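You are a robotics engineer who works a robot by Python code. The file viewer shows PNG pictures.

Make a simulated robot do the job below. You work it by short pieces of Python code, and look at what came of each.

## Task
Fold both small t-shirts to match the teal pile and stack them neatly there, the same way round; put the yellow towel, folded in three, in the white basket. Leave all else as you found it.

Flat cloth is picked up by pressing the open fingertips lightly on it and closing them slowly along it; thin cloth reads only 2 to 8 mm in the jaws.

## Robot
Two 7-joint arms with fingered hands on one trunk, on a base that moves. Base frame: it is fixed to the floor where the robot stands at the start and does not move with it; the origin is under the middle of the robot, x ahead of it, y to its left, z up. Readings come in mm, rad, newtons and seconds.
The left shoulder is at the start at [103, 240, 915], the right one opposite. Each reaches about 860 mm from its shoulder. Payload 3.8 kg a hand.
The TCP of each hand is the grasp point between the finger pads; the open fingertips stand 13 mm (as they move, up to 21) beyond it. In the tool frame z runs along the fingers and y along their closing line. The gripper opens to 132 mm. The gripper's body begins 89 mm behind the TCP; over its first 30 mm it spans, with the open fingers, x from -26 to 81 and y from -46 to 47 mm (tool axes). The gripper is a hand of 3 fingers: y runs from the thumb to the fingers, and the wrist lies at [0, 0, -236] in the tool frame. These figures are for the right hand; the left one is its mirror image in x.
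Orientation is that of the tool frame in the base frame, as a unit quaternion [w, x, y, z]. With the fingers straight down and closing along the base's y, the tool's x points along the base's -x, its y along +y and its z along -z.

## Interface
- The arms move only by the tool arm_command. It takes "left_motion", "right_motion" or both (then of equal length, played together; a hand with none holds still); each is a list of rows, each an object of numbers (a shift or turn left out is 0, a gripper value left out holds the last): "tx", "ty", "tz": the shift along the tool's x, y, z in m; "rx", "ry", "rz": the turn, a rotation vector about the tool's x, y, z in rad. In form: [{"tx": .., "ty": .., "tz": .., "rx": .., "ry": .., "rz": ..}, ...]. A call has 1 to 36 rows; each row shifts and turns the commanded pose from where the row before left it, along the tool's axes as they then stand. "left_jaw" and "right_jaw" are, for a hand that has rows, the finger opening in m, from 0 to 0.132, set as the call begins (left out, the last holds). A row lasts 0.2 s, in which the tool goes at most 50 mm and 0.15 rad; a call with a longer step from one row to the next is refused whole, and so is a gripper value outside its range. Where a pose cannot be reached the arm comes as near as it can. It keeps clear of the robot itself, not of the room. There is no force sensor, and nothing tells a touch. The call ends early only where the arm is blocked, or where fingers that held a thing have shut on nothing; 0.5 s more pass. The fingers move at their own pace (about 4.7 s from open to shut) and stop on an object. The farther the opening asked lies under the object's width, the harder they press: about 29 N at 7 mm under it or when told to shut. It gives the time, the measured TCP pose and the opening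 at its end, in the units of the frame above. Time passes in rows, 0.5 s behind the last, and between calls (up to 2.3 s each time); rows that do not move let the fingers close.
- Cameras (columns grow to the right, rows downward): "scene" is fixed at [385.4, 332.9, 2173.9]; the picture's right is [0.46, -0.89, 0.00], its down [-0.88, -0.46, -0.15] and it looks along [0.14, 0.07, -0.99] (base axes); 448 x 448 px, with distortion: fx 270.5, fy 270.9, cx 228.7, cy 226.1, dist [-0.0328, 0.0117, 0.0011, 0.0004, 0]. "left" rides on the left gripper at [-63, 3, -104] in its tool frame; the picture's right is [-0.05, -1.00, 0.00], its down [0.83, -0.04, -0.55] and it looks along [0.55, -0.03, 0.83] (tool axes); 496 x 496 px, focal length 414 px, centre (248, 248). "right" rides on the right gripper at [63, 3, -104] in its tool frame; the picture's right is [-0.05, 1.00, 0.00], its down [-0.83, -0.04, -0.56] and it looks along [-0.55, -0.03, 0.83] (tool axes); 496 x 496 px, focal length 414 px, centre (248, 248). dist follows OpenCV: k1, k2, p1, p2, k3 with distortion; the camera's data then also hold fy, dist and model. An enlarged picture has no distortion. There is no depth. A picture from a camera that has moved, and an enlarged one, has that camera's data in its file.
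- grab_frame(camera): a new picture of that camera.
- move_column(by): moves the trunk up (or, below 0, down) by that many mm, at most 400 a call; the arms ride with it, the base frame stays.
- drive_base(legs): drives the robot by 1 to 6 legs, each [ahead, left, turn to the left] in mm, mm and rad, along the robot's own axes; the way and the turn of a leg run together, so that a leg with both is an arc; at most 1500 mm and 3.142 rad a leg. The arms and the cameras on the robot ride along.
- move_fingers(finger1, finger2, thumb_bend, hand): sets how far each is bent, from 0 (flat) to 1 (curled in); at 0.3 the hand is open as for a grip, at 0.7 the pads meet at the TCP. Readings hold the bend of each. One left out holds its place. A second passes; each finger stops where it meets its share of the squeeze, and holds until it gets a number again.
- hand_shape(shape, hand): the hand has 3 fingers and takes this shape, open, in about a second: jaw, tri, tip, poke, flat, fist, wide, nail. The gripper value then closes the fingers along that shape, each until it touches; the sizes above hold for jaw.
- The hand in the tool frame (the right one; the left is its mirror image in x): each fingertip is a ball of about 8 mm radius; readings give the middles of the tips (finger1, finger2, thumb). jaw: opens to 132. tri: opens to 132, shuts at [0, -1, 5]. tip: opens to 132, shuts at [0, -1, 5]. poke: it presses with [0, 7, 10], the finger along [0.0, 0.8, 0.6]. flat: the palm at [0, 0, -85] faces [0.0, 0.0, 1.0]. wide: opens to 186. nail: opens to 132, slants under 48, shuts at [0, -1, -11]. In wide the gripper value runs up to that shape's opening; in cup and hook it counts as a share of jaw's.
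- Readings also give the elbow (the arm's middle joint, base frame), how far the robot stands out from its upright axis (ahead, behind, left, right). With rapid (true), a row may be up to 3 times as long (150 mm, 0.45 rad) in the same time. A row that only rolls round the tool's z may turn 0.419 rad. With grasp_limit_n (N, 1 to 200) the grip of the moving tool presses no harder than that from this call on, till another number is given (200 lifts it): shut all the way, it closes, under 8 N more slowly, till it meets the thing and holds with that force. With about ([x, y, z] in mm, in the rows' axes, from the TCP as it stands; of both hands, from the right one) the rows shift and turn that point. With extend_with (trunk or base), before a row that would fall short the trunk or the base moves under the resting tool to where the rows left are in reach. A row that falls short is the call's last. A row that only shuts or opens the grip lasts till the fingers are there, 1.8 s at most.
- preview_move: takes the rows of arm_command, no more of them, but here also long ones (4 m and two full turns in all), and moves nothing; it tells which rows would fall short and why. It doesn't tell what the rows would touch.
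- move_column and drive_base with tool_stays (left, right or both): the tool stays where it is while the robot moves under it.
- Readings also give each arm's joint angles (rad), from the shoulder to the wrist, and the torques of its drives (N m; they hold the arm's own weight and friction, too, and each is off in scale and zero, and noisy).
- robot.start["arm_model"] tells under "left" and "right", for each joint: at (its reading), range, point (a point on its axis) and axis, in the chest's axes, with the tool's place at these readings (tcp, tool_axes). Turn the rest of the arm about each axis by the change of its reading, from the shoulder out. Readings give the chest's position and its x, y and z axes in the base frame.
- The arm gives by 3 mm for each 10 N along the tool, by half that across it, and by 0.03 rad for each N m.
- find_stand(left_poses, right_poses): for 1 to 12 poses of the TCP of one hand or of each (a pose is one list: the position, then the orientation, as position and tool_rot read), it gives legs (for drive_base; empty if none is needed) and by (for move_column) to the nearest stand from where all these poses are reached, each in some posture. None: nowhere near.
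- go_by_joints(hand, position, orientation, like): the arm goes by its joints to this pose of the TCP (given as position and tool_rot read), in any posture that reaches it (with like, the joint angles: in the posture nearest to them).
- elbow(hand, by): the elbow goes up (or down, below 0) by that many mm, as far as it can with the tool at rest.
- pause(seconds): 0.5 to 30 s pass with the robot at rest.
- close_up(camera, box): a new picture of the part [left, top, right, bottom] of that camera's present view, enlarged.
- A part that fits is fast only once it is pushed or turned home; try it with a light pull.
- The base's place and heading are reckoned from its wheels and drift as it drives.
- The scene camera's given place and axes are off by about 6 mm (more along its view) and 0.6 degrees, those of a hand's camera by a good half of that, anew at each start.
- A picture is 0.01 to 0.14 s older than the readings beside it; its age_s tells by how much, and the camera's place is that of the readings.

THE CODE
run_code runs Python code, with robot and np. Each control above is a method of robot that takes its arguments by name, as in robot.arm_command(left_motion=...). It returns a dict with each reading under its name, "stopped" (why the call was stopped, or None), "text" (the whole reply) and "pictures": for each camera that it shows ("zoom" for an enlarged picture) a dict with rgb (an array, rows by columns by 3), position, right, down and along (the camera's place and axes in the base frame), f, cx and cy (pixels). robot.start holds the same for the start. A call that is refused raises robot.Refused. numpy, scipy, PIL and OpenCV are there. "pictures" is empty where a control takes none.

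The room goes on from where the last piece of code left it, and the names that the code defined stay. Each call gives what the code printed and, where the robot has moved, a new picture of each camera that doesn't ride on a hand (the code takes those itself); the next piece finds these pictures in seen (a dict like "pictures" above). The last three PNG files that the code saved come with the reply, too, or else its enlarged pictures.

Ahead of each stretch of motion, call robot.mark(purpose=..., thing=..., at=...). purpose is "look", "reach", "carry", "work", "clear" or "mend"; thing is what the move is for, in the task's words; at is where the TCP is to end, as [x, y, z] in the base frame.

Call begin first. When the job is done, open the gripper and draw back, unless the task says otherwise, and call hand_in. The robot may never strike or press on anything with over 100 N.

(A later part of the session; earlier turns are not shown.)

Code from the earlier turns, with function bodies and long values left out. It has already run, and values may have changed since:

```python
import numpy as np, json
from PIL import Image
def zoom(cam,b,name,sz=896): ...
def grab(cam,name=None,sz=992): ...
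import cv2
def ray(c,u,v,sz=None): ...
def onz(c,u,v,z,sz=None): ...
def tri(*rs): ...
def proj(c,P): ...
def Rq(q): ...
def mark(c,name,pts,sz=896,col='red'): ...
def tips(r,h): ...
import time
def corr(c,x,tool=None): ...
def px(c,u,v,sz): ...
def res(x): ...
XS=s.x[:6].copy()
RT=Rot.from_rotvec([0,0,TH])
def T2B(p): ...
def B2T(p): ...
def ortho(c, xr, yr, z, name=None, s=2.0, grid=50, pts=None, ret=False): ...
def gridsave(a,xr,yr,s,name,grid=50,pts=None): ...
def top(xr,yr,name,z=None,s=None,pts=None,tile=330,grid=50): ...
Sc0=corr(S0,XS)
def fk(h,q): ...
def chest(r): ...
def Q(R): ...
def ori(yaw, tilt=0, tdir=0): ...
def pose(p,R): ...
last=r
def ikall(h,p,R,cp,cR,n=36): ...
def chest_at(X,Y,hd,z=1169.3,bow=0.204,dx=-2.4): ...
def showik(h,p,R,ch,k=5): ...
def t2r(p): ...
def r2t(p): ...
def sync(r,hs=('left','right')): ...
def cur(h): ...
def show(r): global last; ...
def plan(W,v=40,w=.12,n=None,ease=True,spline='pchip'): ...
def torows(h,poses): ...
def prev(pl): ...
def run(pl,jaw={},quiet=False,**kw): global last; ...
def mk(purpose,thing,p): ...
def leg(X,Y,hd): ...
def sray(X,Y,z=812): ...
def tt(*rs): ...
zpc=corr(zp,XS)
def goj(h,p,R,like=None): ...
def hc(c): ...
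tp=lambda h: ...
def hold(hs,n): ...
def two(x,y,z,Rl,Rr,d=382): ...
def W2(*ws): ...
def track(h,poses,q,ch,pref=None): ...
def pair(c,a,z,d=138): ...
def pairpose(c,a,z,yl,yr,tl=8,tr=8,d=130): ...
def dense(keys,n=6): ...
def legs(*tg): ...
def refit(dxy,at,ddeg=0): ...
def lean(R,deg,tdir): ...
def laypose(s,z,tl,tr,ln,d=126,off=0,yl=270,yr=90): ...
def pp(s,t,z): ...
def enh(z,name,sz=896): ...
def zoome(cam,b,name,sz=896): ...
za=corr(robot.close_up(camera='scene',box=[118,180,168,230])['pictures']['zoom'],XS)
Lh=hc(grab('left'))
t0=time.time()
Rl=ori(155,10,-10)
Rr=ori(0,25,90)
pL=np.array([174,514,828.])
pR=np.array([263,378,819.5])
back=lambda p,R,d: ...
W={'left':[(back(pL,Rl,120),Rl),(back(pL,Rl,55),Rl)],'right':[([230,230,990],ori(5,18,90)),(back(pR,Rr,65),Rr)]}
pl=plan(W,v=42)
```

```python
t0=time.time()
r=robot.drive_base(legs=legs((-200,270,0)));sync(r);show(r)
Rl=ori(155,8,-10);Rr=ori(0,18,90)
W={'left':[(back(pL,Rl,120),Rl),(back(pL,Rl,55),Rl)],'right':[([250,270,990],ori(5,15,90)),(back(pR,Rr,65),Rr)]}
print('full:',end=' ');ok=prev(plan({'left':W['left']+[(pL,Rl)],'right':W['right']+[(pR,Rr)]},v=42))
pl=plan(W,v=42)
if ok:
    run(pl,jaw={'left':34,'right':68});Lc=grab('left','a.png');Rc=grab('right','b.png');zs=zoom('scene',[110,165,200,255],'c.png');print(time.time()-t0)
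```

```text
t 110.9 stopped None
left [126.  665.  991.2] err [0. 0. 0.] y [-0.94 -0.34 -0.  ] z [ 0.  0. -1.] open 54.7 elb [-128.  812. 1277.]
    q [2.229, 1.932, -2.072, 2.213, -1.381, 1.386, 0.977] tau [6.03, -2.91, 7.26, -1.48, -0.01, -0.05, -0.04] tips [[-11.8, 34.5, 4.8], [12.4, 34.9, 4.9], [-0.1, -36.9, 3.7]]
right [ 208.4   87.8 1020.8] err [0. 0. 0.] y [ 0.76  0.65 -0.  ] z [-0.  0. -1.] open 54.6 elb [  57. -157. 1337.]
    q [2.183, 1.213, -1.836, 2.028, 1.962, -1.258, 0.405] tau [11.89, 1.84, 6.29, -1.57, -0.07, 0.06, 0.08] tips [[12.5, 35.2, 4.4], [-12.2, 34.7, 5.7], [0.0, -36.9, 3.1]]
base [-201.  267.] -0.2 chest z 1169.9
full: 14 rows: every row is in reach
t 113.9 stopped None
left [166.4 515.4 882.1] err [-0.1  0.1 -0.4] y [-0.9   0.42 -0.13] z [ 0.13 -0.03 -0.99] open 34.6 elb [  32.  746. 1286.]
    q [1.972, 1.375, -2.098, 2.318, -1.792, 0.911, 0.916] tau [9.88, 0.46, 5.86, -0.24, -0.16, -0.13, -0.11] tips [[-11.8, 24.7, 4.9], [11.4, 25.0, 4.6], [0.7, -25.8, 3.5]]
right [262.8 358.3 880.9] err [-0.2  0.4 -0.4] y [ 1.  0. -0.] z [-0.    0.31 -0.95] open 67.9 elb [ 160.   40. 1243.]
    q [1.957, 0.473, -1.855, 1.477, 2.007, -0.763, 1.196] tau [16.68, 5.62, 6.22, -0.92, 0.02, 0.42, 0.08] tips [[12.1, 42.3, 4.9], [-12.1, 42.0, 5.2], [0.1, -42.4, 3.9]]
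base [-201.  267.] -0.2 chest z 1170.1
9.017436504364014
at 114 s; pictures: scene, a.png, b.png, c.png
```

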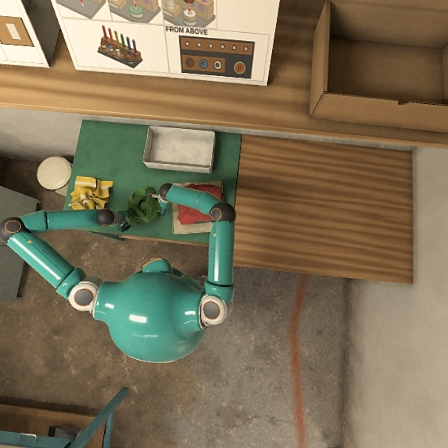

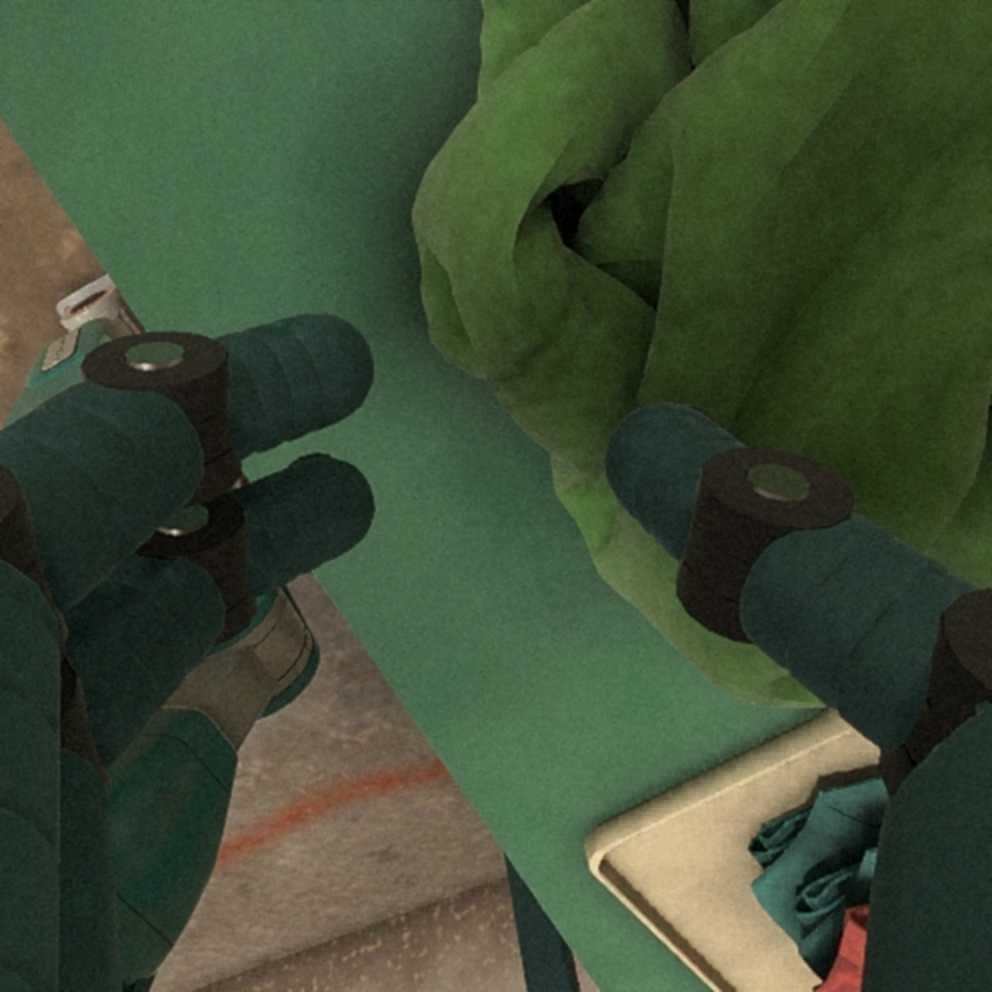

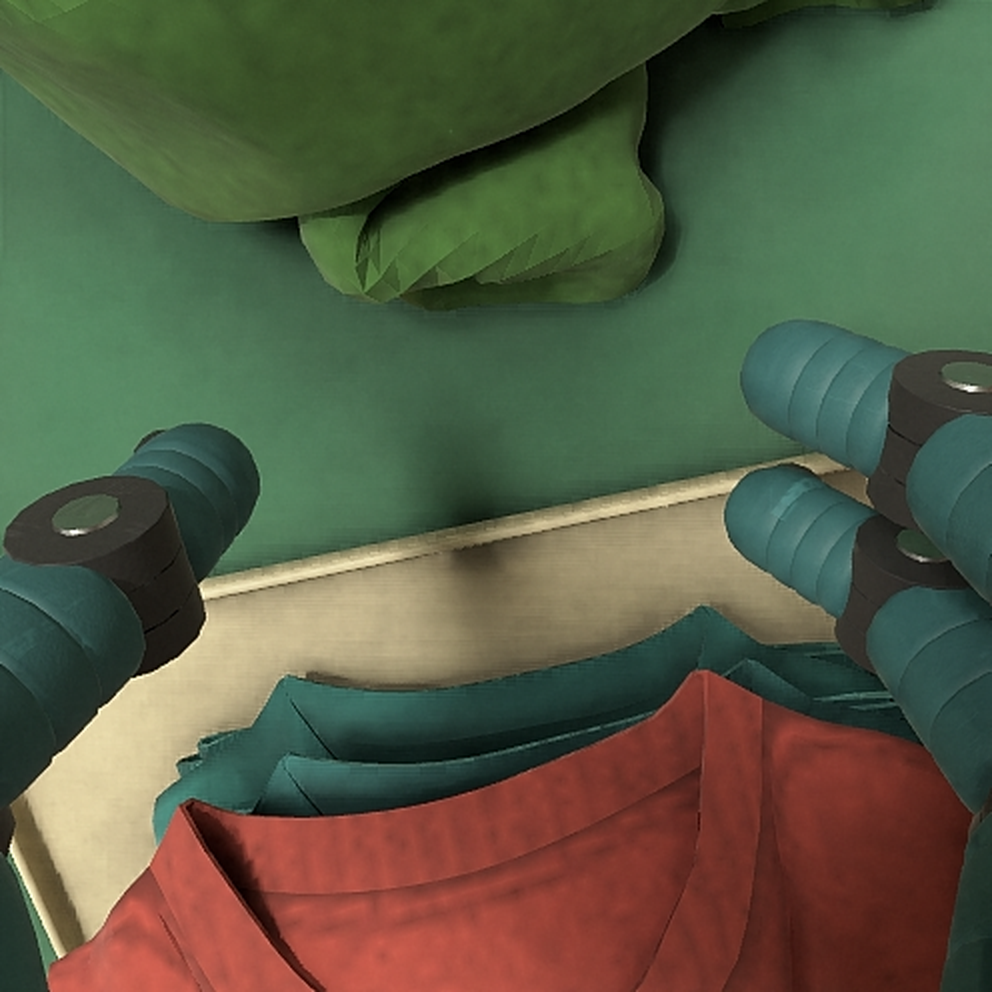

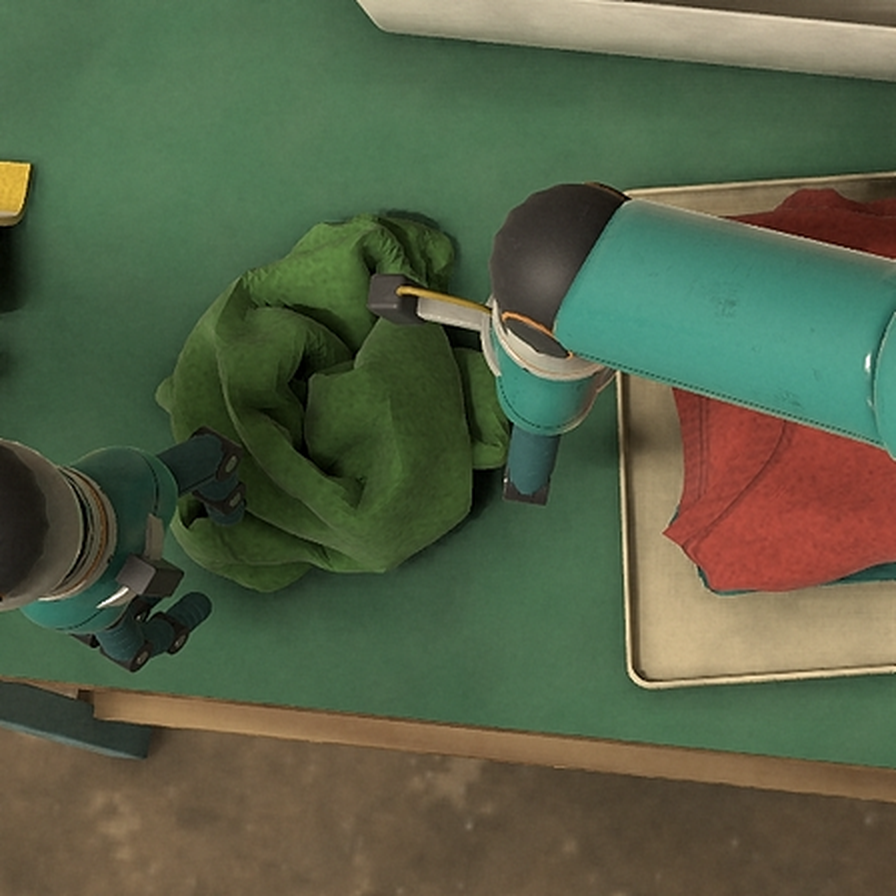

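```python
Lh,Rh=hc(Lc),hc(Rc)
def aim(c,name,p,R,w,sz=700):
    y=w/2+8;mark(c,name,T2B(p+R.apply([[12,y,5],[-12,y,5],[0,-y,4],[0,0,5]])),sz,col='magenta')
aim(Lh,'a.png',pL,Rl,34);aim(Rh,'b.png',pR,Rr,68)
print('seam',tt(ray(za,268,712,896),ray(Lh,545,335,992)),'hole',tt(ray(za,198,680,896),ray(Lh,515,235,992)))
print('rl',tt(ray(za,745,545,896),ray(Rh,370,288,992)),tt(ray(za,765,352,896),ray(Rh,660,200,992)))
print('tray NL',B2T(onz(Lh,592,850,812,992)).round(),B2T(onz(zpc,162,786,812,896)).round(),'red tips',B2T(onz(Rh,705,672,848,992)).round(),B2T(onz(Rh,188,802,852,992)).round())
```

```text
seam (array([179.3, 509.4, 832.6]), [2.8, 2.8]) hole (array([183.5, 530.2, 834.5]), [0.0, 0.0])
rl (array([238.1, 382.7, 829.1]), [1.2, 1.2]) (array([306.8, 400.3, 773.9]), [2.4, 2.4])
tray NL [132. 313. 812.] [128. 299. 812.] red tips [301. 307. 848.] [194. 283. 852.]
at 114 s; pictures: a.png, b.png
```

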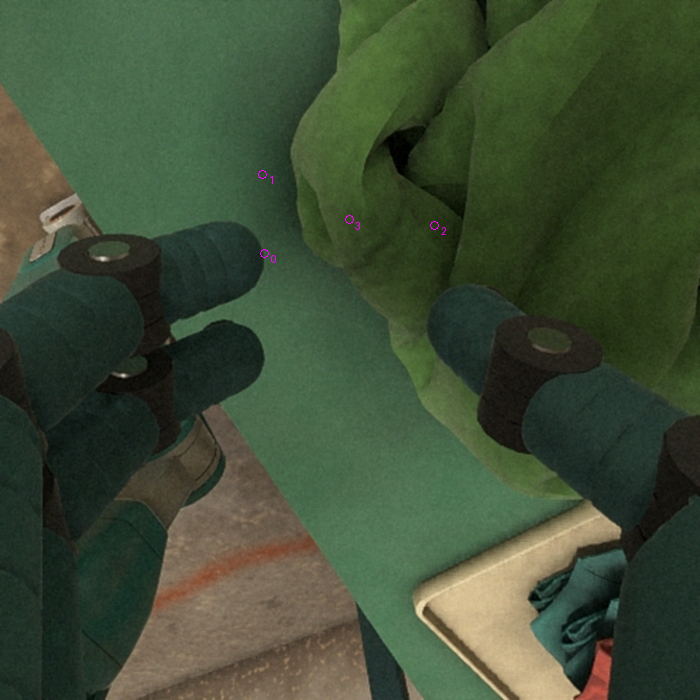

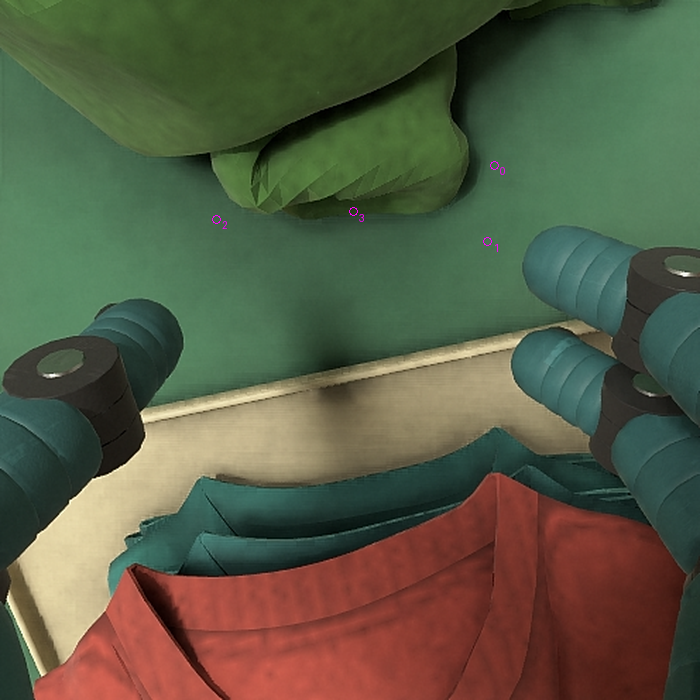

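```python
t0=time.time()
pL=np.array([176,514,824.]);pR=np.array([262,388,818.5])
run(plan({'left':[(pL,Rl)],'right':[([262,374,835],Rr),(pR,Rr)][1:]},n=5))
mk('work','green t-shirt',pL)
run(hold(['left','right'],1),jaw={'left':0,'right':0})
grab('left','a.png',700);grab('right','b.png',700);print(time.time()-t0)
```

```text
t 115.3 stopped None
left [175.4 513.7 823.8] err [-0.6 -0.3 -0.2] y [-0.9   0.42 -0.13] z [ 0.14 -0.02 -0.99] open 32.8 elb [  60.  733. 1251.]
    q [1.812, 1.269, -2.096, 2.222, -1.95, 0.836, 1.0] tau [11.06, 1.81, 5.31, 0.97, -0.16, 0.0, 0.05] tips [[-11.8, 24.7, 4.9], [11.4, 25.0, 4.6], [0.7, -25.8, 3.5]]
right [262.5 388.  820.6] err [ 0.5 -0.   2.1] y [ 1.   -0.    0.01] z [ 0.01  0.31 -0.95] open 67.9 elb [ 161.   79. 1199.]
    q [1.868, 0.318, -1.897, 1.323, 1.972, -0.7, 1.197] tau [13.73, 3.29, 4.28, -0.19, 0.22, 0.36, 0.14] tips [[12.1, 42.3, 4.9], [-12.1, 42.0, 5.2], [0.1, -42.4, 3.9]]
base [-201.  267.] -0.2 chest z 1170.2
t 119.6 stopped None
left [176.1 514.3 824.5] err [0.1 0.3 0.5] y [-0.9   0.42 -0.13] z [ 0.14 -0.02 -0.99] open 0.0 elb [  61.  734. 1251.]
    q [1.813, 1.271, -2.096, 2.224, -1.948, 0.838, 1.0] tau [9.86, 1.35, 4.97, 0.57, -0.01, 0.0, -0.04] tips [[-11.9, 5.6, 4.7], [11.9, 5.9, 5.7], [0.4, -8.0, 5.2]]
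right [262.  388.4 819.4] err [-0.   0.4  0.9] y [1. 0. 0.] z [ 0.    0.31 -0.95] open 0.0 elb [ 161.   78. 1197.]
    q [1.862, 0.319, -1.892, 1.319, 1.977, -0.705, 1.189] tau [14.88, 5.03, 4.55, -1.31, -0.11, 0.15, 0.09] tips [[11.5, 12.9, 9.7], [-11.9, 21.7, 2.8], [0.7, 4.2, 0.9]]
base [-201.  267.] -0.2 chest z 1170.1
211.55413031578064
at 120 s; pictures: scene, a.png, b.png
```

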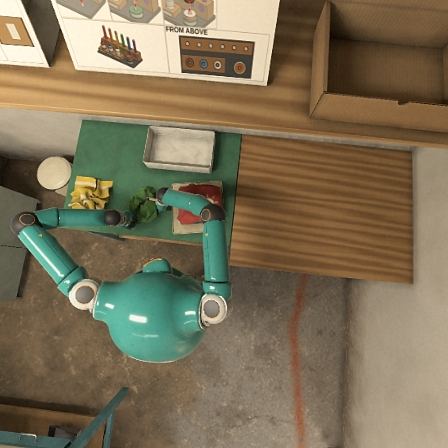

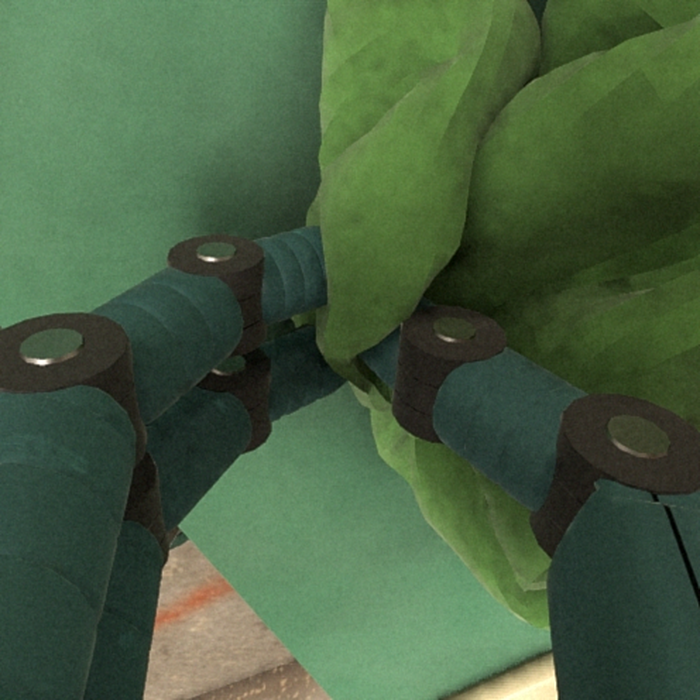

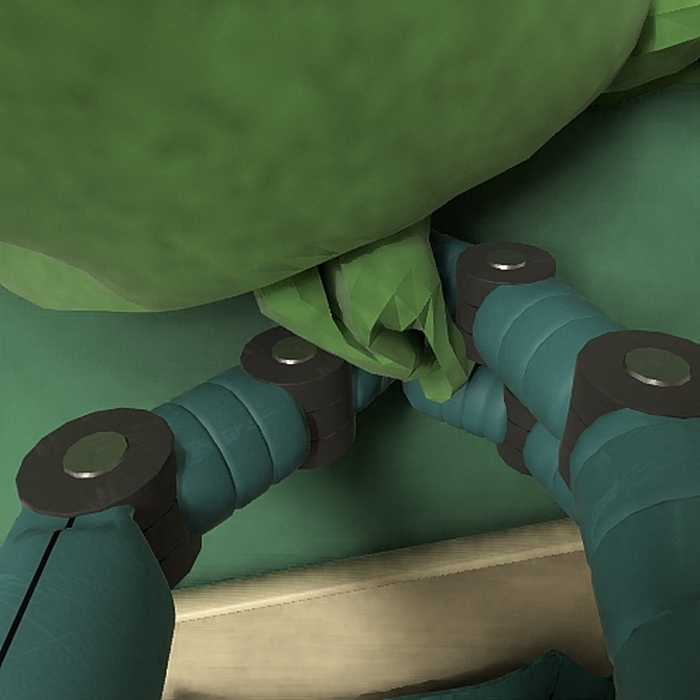

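```python
t0=time.time()
W={'left':[([178,520,940],ori(160,10,-10)),([185,545,1100],ori(175,20,-10)),([180,560,1240],ori(180,32,-15))],'right':[([250,375,940],ori(0,15,80)),([215,360,1100],ori(0,20,45)),([180,350,1240],ori(0,35,30))]}
pl=plan(W,v=38);mk('carry','green t-shirt',[180,560,1240])
if prev(pl):
    run(pl);grab('left','a.png');grab('right','b.png');zoom('scene',[70,150,210,290],'c.png');print(time.time()-t0)
```

```text
14 rows: every row is in reach
t 123.8 stopped None
left [ 179.9  560.4 1240.7] err [-0.1  0.4  0.7] y [-0.86 -0.04 -0.51] z [ 0.51 -0.14 -0.85] open 0.0 elb [-119.  798. 1317.]
    q [2.587, 1.847, -1.637, 2.171, -1.194, 1.487, 0.892] tau [5.38, -4.03, 6.0, -4.07, -0.38, -0.39, 0.03] tips [[-11.9, 5.6, 4.7], [11.9, 5.9, 5.7], [0.2, -6.6, 4.9]]
right [ 179.7  349.8 1238.7] err [-0.3 -0.2 -1.3] y [ 0.86 -0.08  0.5 ] z [ 0.5   0.29 -0.82] open 0.0 elb [  23.  -13. 1458.]
    q [2.665, 0.813, -1.59, 1.904, 1.918, -1.105, 1.679] tau [10.34, 3.72, 4.48, -4.55, -0.41, 0.32, 0.06] tips [[11.5, 12.9, 9.7], [-11.8, 22.7, 3.2], [0.7, 4.2, 0.9]]
base [-201.  267.] -0.2 chest z 1170.4
224.6407971382141
at 126 s; pictures: scene, a.png, b.png, c.png
```

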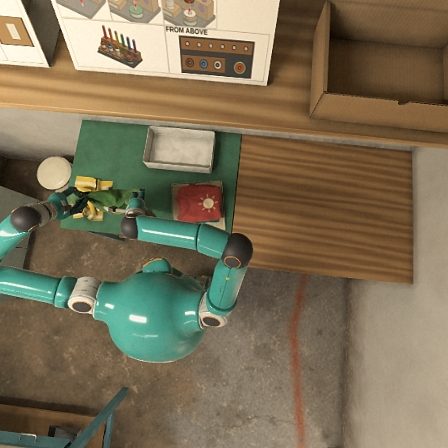

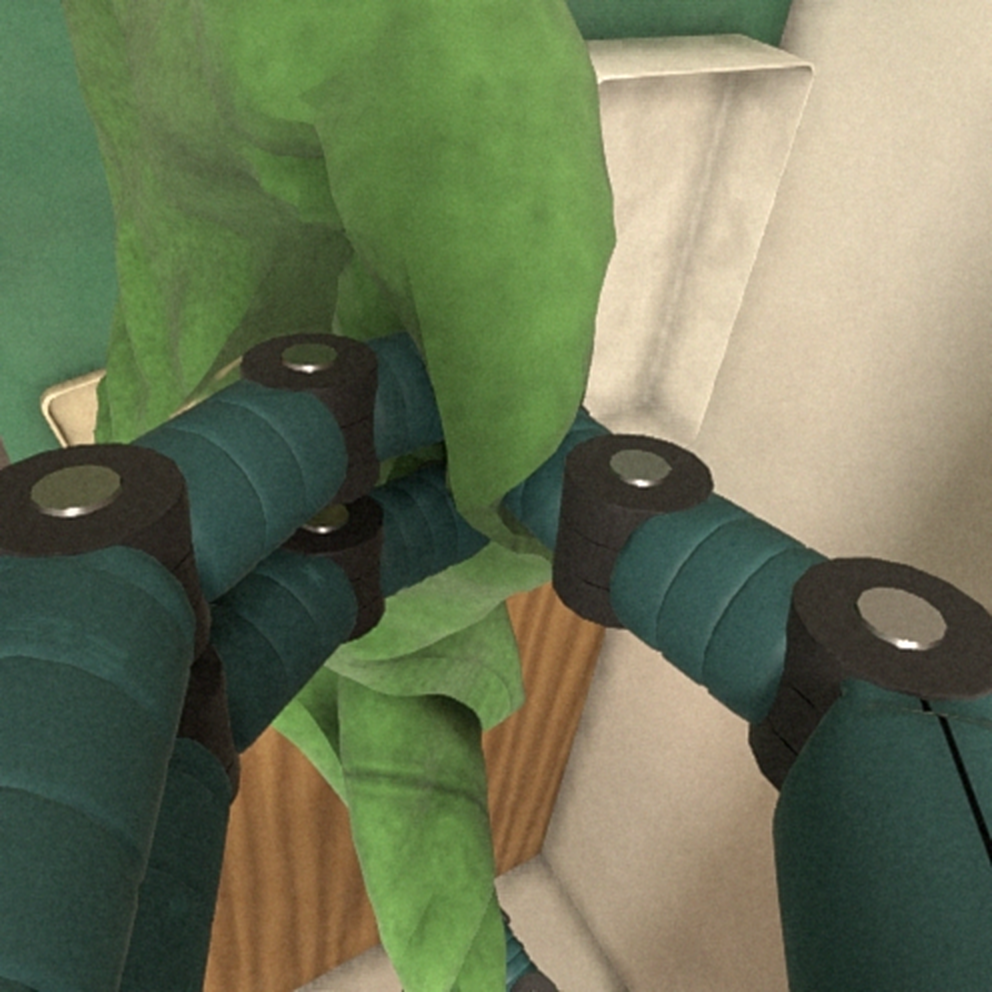

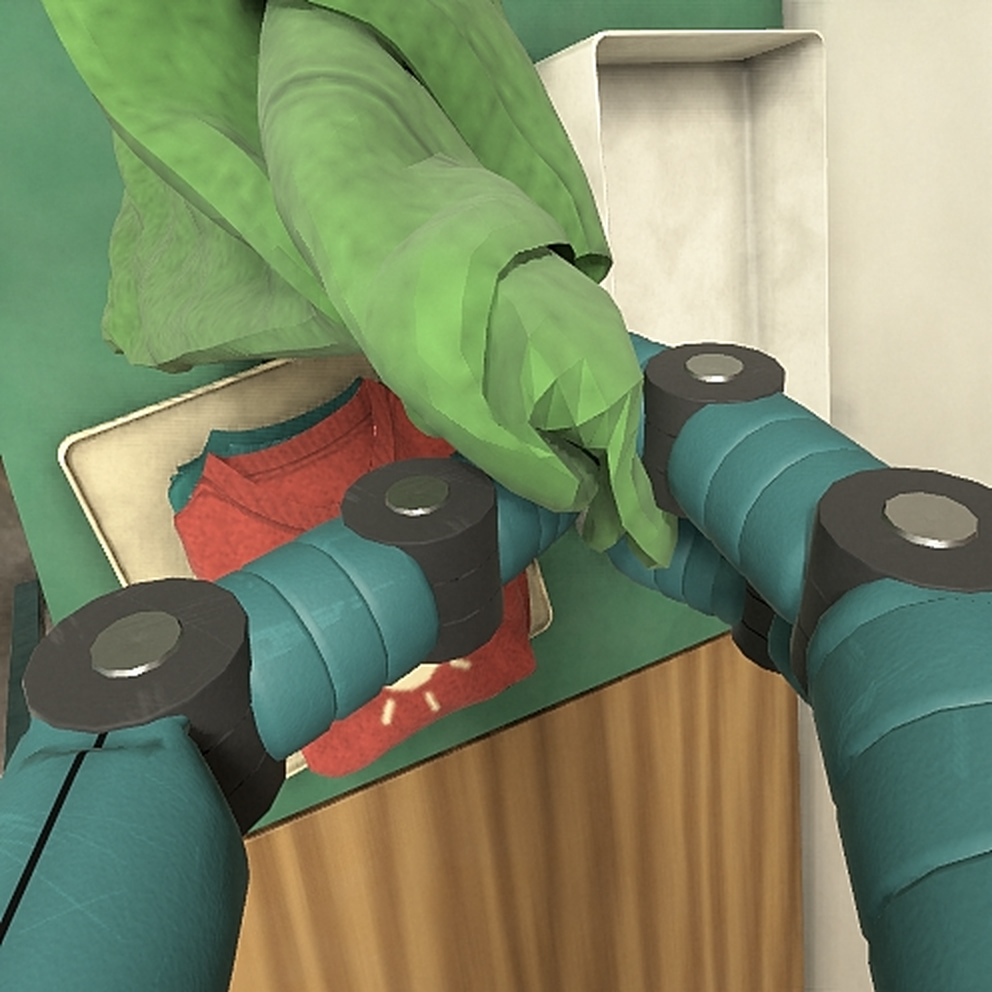

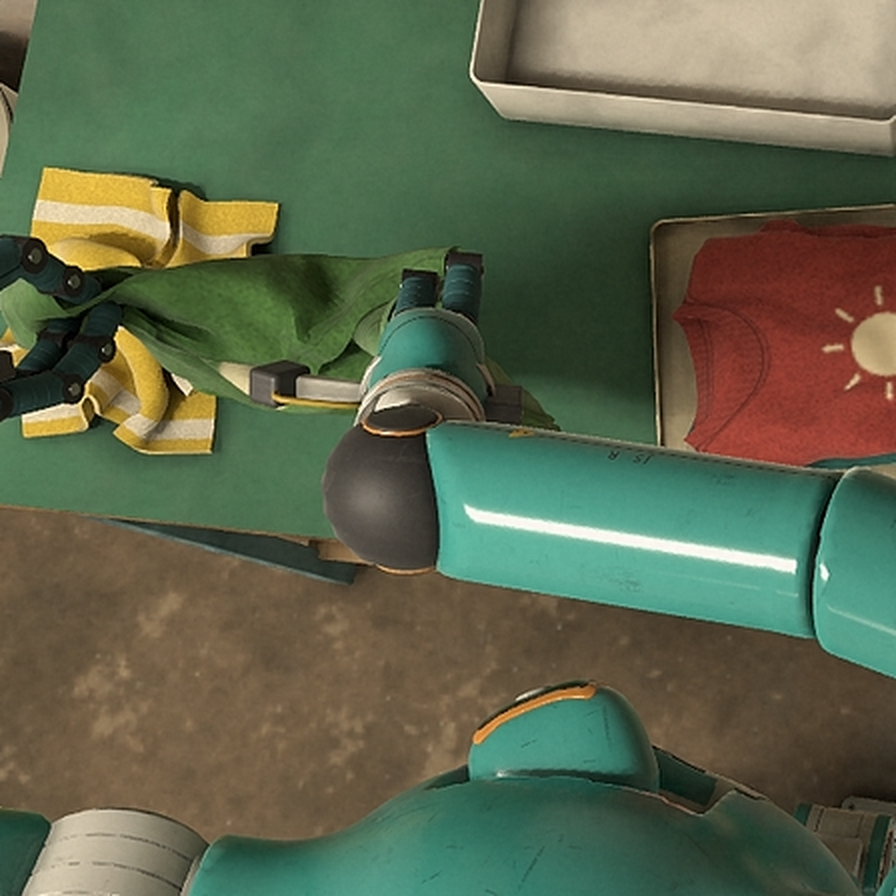

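```python
t0=time.time()
W={'left':[([180,600,1300],ori(180,45,-25))],'right':[([180,270,1300],ori(0,48,30))]}
pl=plan(W,v=22)
if prev(pl):
    run(pl);grab('left','a.png');grab('right','b.png');zoom('scene',[60,140,220,300],'c.png');print(time.time()-t0)
```

```text
7 rows: every row is in reach
t 130.5 stopped None
left [ 180.6  600.2 1300.6] err [0.6 0.2 0.6] y [-0.76 -0.11 -0.64] z [ 0.64 -0.3  -0.71] open 0.0 elb [-156.  813. 1281.]
    q [2.615, 2.012, -1.562, 2.047, -1.117, 1.433, 0.691] tau [3.88, -5.6, 5.94, -3.95, -0.27, -0.51, -0.05] tips [[-11.9, 5.6, 4.7], [11.9, 5.9, 5.7], [0.2, -6.6, 4.9]]
right [ 179.9  269.7 1299.1] err [-0.1 -0.3 -0.9] y [ 0.75 -0.14  0.64] z [ 0.64  0.37 -0.67] open 0.0 elb [  -7. -113. 1438.]
    q [2.655, 1.147, -1.471, 2.126, 1.772, -1.141, 1.691] tau [8.16, 0.44, 4.48, -4.68, -0.65, 0.25, 0.1] tips [[11.5, 12.9, 9.7], [-11.8, 22.7, 3.2], [0.7, 4.2, 0.9]]
base [-201.  267.] -0.2 chest z 1169.6
210.9672372341156
at 131 s; pictures: scene, a.png, b.png, c.png
```

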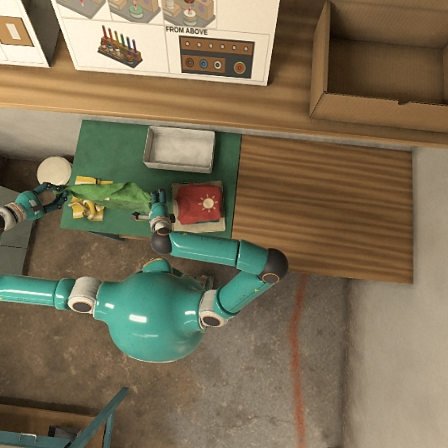

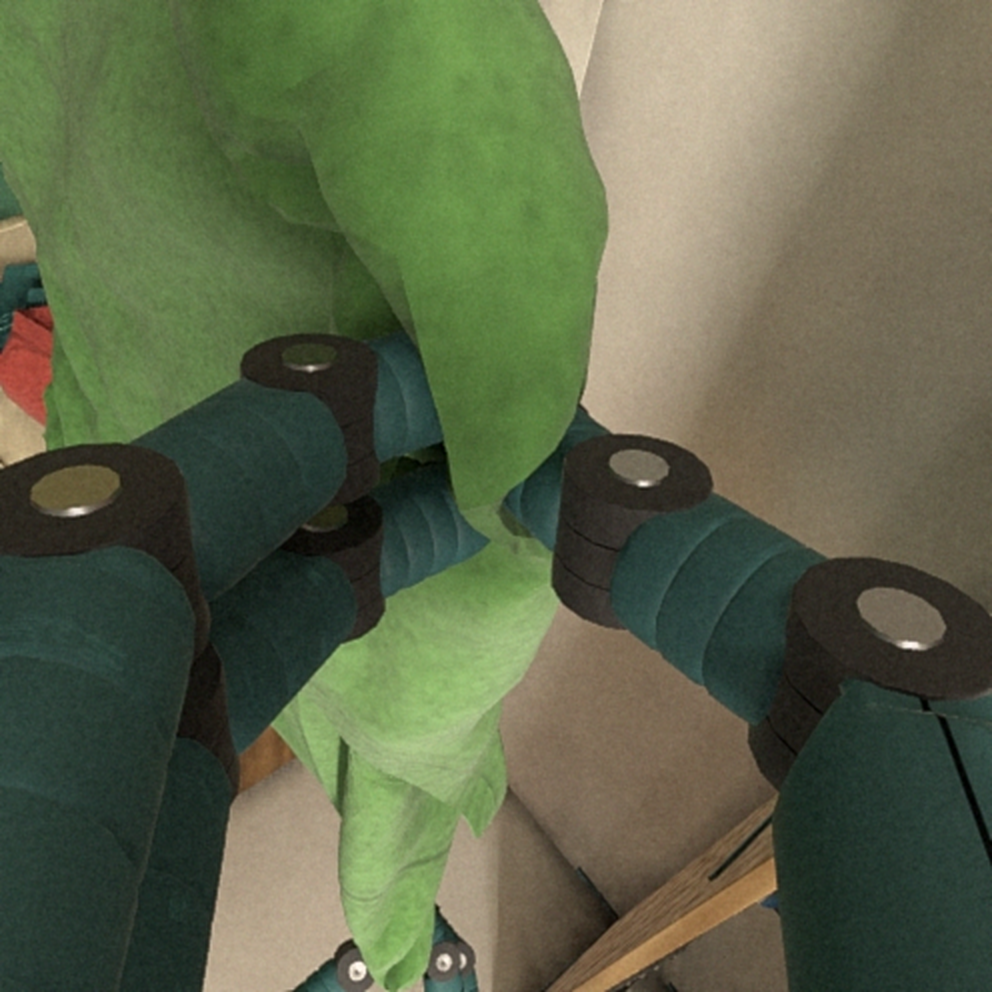

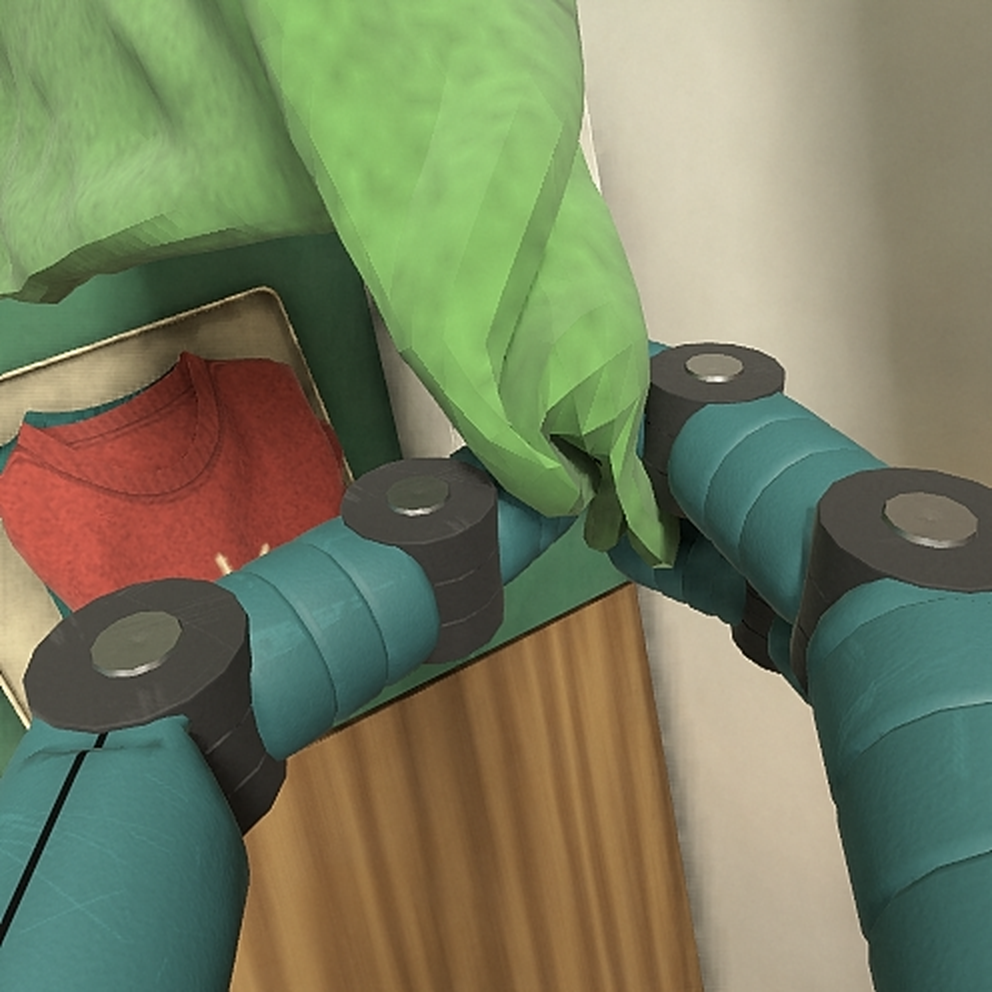

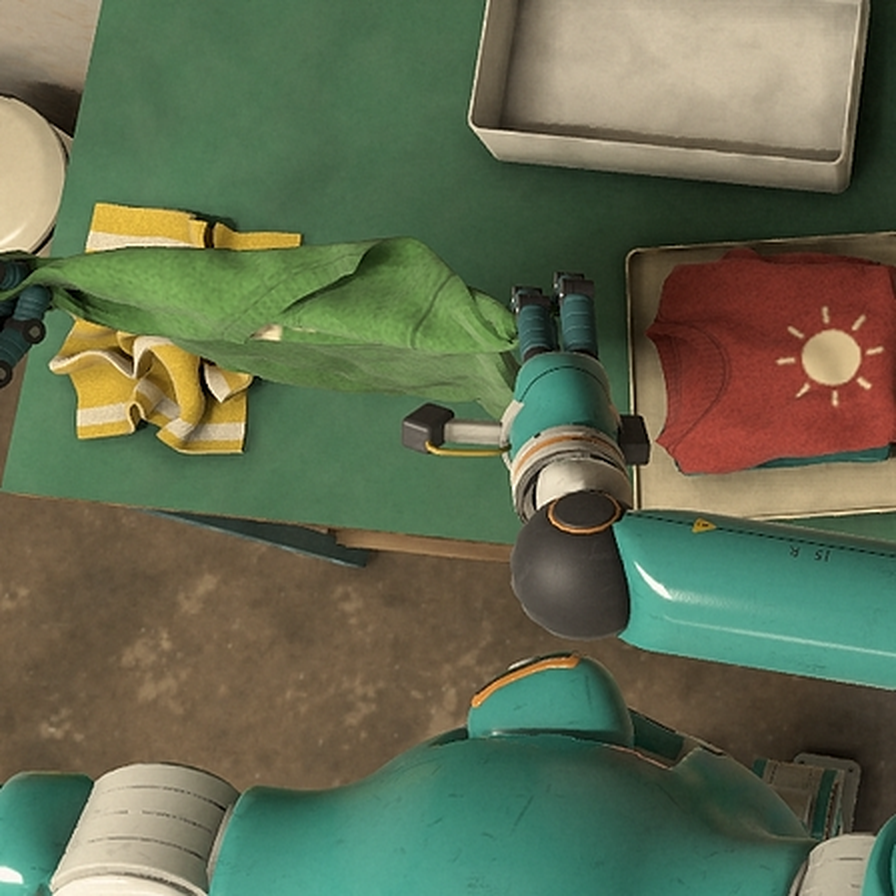

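```python
t0=time.time()
zq=corr(robot.close_up(camera='scene',box=[60,140,220,300])['pictures']['zoom'],XS);Rh=hc(grab('right'))
print('hem corner',tt(ray(zq,503,415,896),ray(Rh,40,302,992)))
mk('carry','green t-shirt',[160,40,1300])
r=robot.drive_base(legs=legs((-330,235,0),(-325,-150,0),(-218,-290,0)));sync(r);show(r)
Lc=grab('left','a.png');Rc=grab('right','b.png');zq=corr(zoom('scene',[195,150,345,300],'c.png'),XS);print(time.time()-t0)
```

```text
hem corner (array([ 148.8,  312.6, 1201.2]), [2.0, 2.0])
t 138.0 stopped None
left [ 161.2   45.2 1300.2] err [0. 0. 0.] y [-0.76 -0.1  -0.64] z [ 0.64 -0.31 -0.71] open 0.0 elb [-172.  262. 1281.]
    q [2.613, 2.016, -1.562, 2.054, -1.124, 1.428, 0.696] tau [4.29, -5.28, 5.97, -3.73, -0.25, -0.52, -0.09] tips [[-11.9, 5.6, 4.7], [11.9, 5.9, 5.7], [0.2, -6.6, 4.9]]
right [ 155.7 -284.7 1299.4] err [0. 0. 0.] y [ 0.75 -0.15  0.64] z [ 0.65  0.36 -0.67] open 0.0 elb [ -36. -666. 1438.]
    q [2.655, 1.147, -1.471, 2.126, 1.772, -1.141, 1.691] tau [8.37, 0.95, 4.6, -4.42, -0.57, 0.29, 0.07] tips [[11.5, 12.9, 9.7], [-11.8, 22.7, 3.2], [0.7, 4.2, 0.9]]
base [-222. -285.] -0.9 chest z 1169.6
171.02508568763733
at 140 s; pictures: scene, a.png, b.png, c.png
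```

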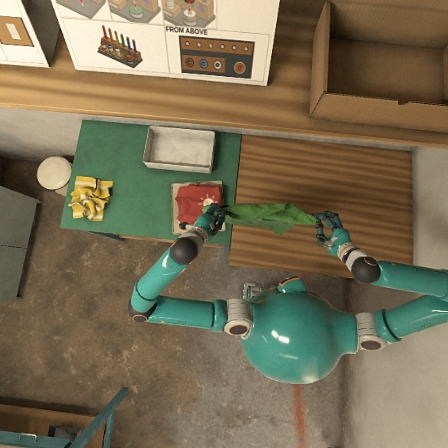

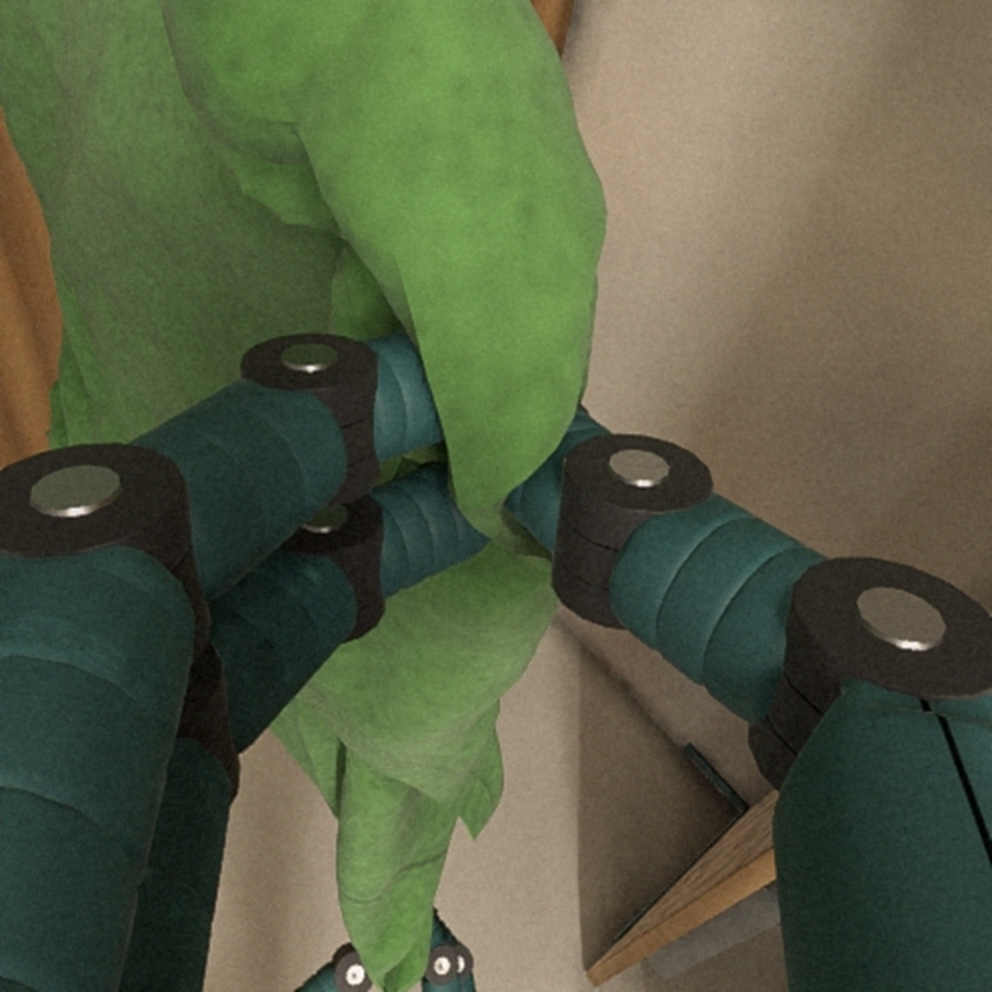

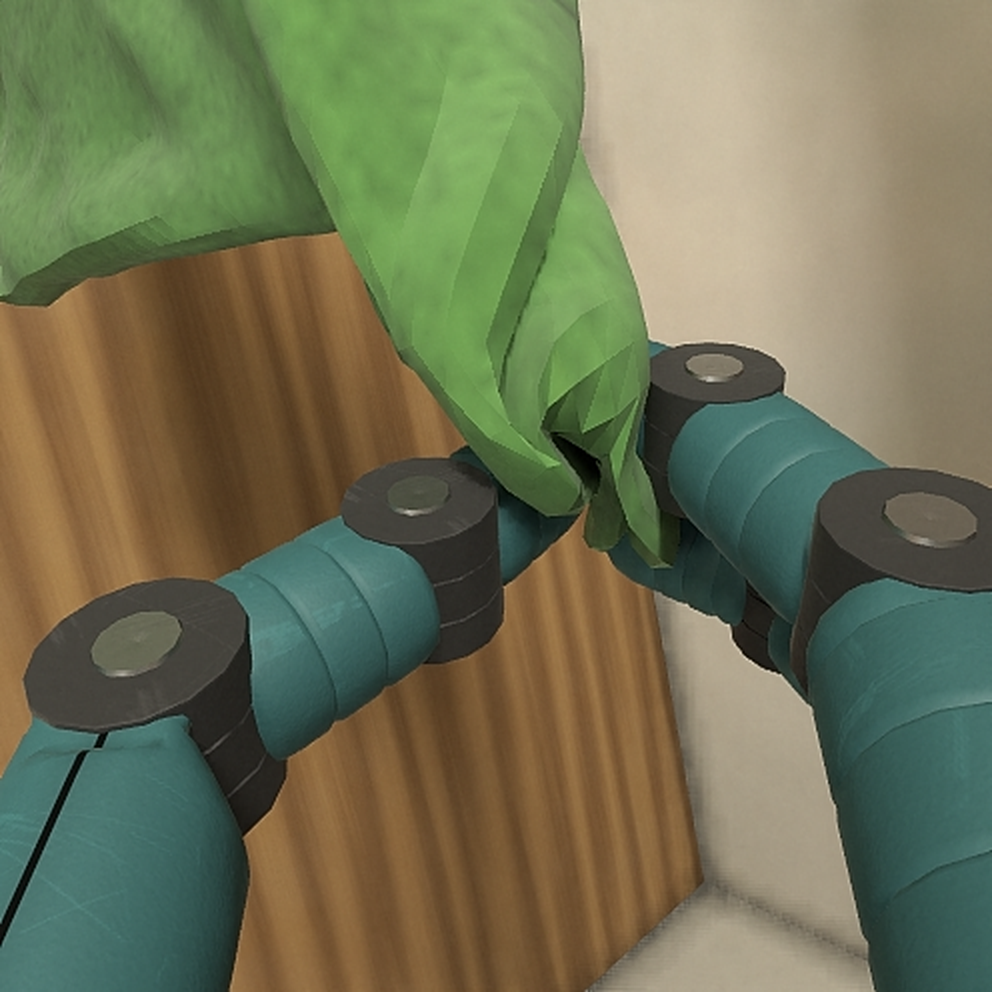

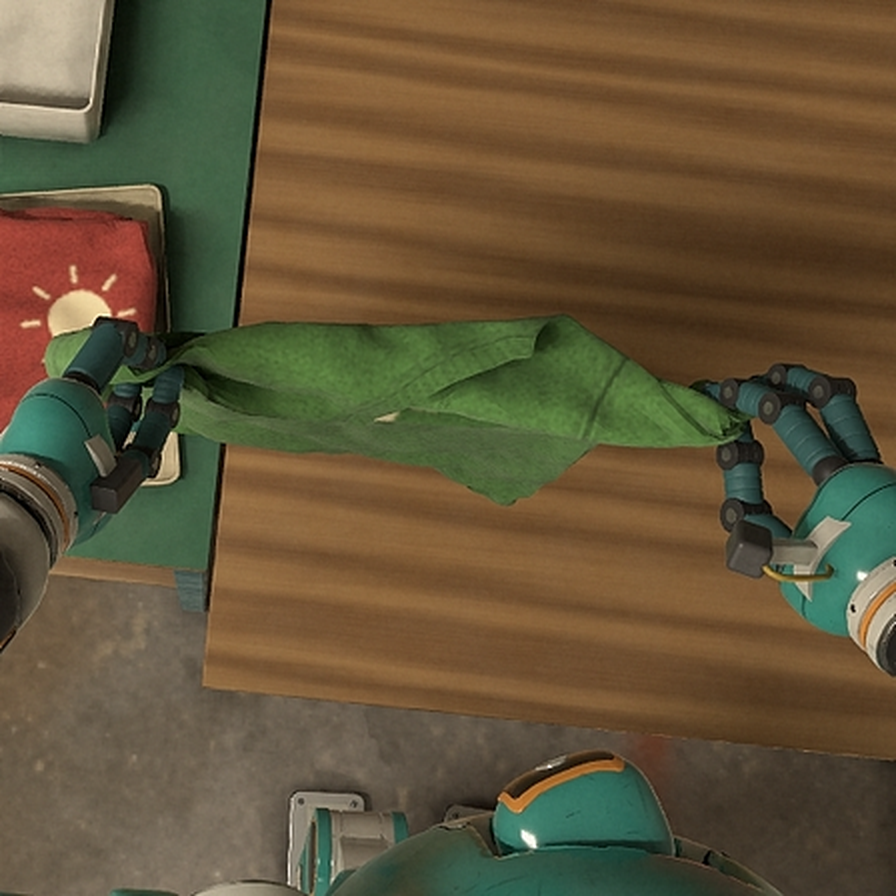

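```python
Lh,Rh=hc(Lc),hc(Rc)
print('low corner',tt(ray(zq,508,503,896),ray(Rh,40,303,992)))
o,d=ray(Lh,592,975,992);o=B2T(o);d=RT.inv().apply(d);print('shelf end',(o+d*(-935-o[1])/d[1]).round())
print('table BR',B2T(onz(Rh,705,880,801,992)).round(),B2T(onz(Sc0,1237,453,801,1344)).round())
def tiph(h): return T2B(r2t(tips(last,h)))
def wrist(h): return T2B(r2t(np.array(last[h+'_position'])+Rq(last[h+'_tool_rot']).apply([0,0,-236])))
def camp(h): return T2B(r2t(np.array(last[h+'_position'])+Rq(last[h+'_tool_rot']).apply([72 if h=='right' else -72,3,-114])))
mark(zq,'a.png',list(tiph('left'))+list(tiph('right'))+[camp('right')],col='magenta')
```

```text
low corner (array([ 164. , -215.4,  976.7]), [7.8, 7.8])
shelf end [ 413. -935. 1403.]
table BR [ 716. -950.  801.] [ 711. -931.  801.]
at 140 s; pictures: a.png
```

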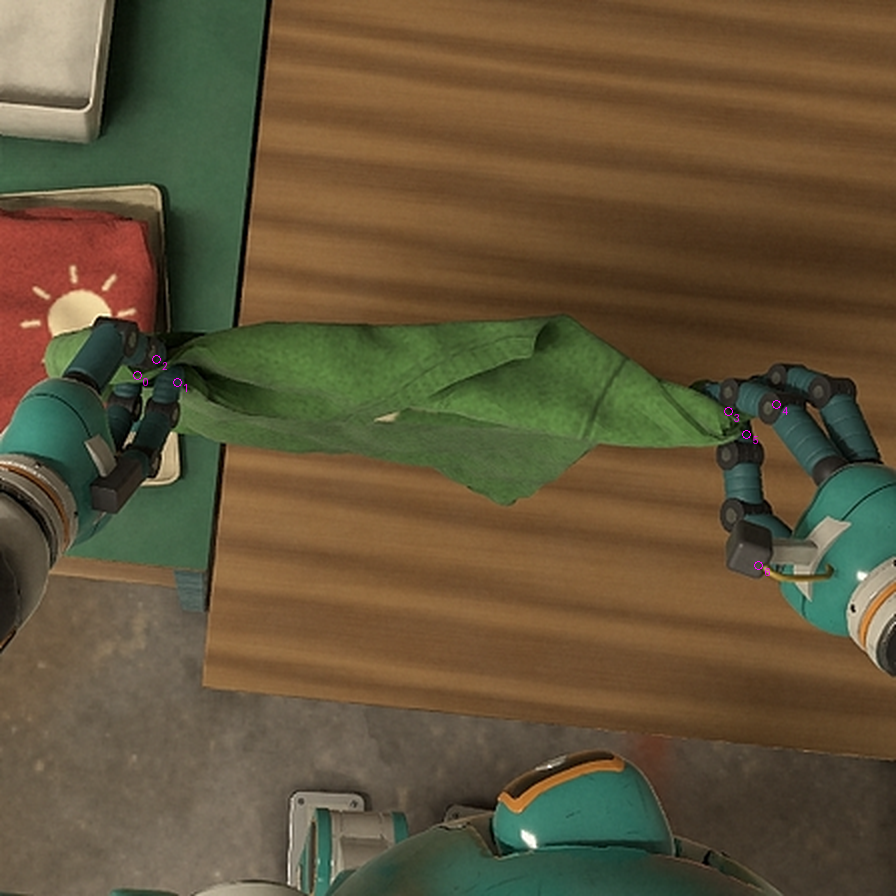

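```python
t0=time.time()
refit((-6,-3),(160,-120),-1.0)
def two2(x,y,z,ln,d=335,tl=10): return ([x,y+d/2,z],lean(ori(180,tl,-90),ln,0)),([x,y-d/2,z],lean(ori(0,tl,90),ln,0))
W=W2(two2(90,-240,1270,25),two2(30,-310,1215,12),two2(45,-315,1170,10),two2(210,-315,1010,6,tl=6),two2(370,-315,865,4,tl=3),two2(400,-315,842,4,tl=0))
pl=plan(W,v=34);mk('carry','green t-shirt',[400,-148,842])
if prev(pl):
    run(pl);Lc=grab('left','a.png');Rc=grab('right','b.png');top([-60,560],[-680,20],'c.png',z=808);print(time.time()-t0)
```

```text
26 rows: every row is in reach
t 145.5 stopped None
left [ 399.5 -147.8  841.7] err [-0.5 -0.3 -0.3] y [-1.    0.   -0.07] z [ 0.07  0.   -1.  ] open 0.0 elb [ 146.    3. 1178.]
    q [1.714, 0.597, -1.745, 0.974, -1.318, 1.147, 0.682] tau [18.26, 3.88, 5.52, -2.13, -0.21, -0.08, 0.03] tips [[-11.9, 5.6, 4.7], [11.9, 5.9, 5.7], [0.2, -6.6, 4.9]]
right [ 400.1 -482.4  842. ] err [ 0.1  0.1 -0. ] y [ 1.   -0.    0.07] z [ 0.07  0.   -1.  ] open 0.0 elb [ 137. -616. 1182.]
    q [1.684, 0.735, -1.738, 1.044, 1.813, -1.126, 0.62] tau [18.1, 6.81, 4.96, -1.01, -0.22, 0.18, 0.07] tips [[11.5, 12.9, 9.7], [-11.8, 22.7, 3.2], [0.6, 4.9, 1.4]]
base [-213. -288.] 0.1 chest z 1169.8
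152.1482048034668
at 148 s; pictures: scene, a.png, b.png, c.png
```

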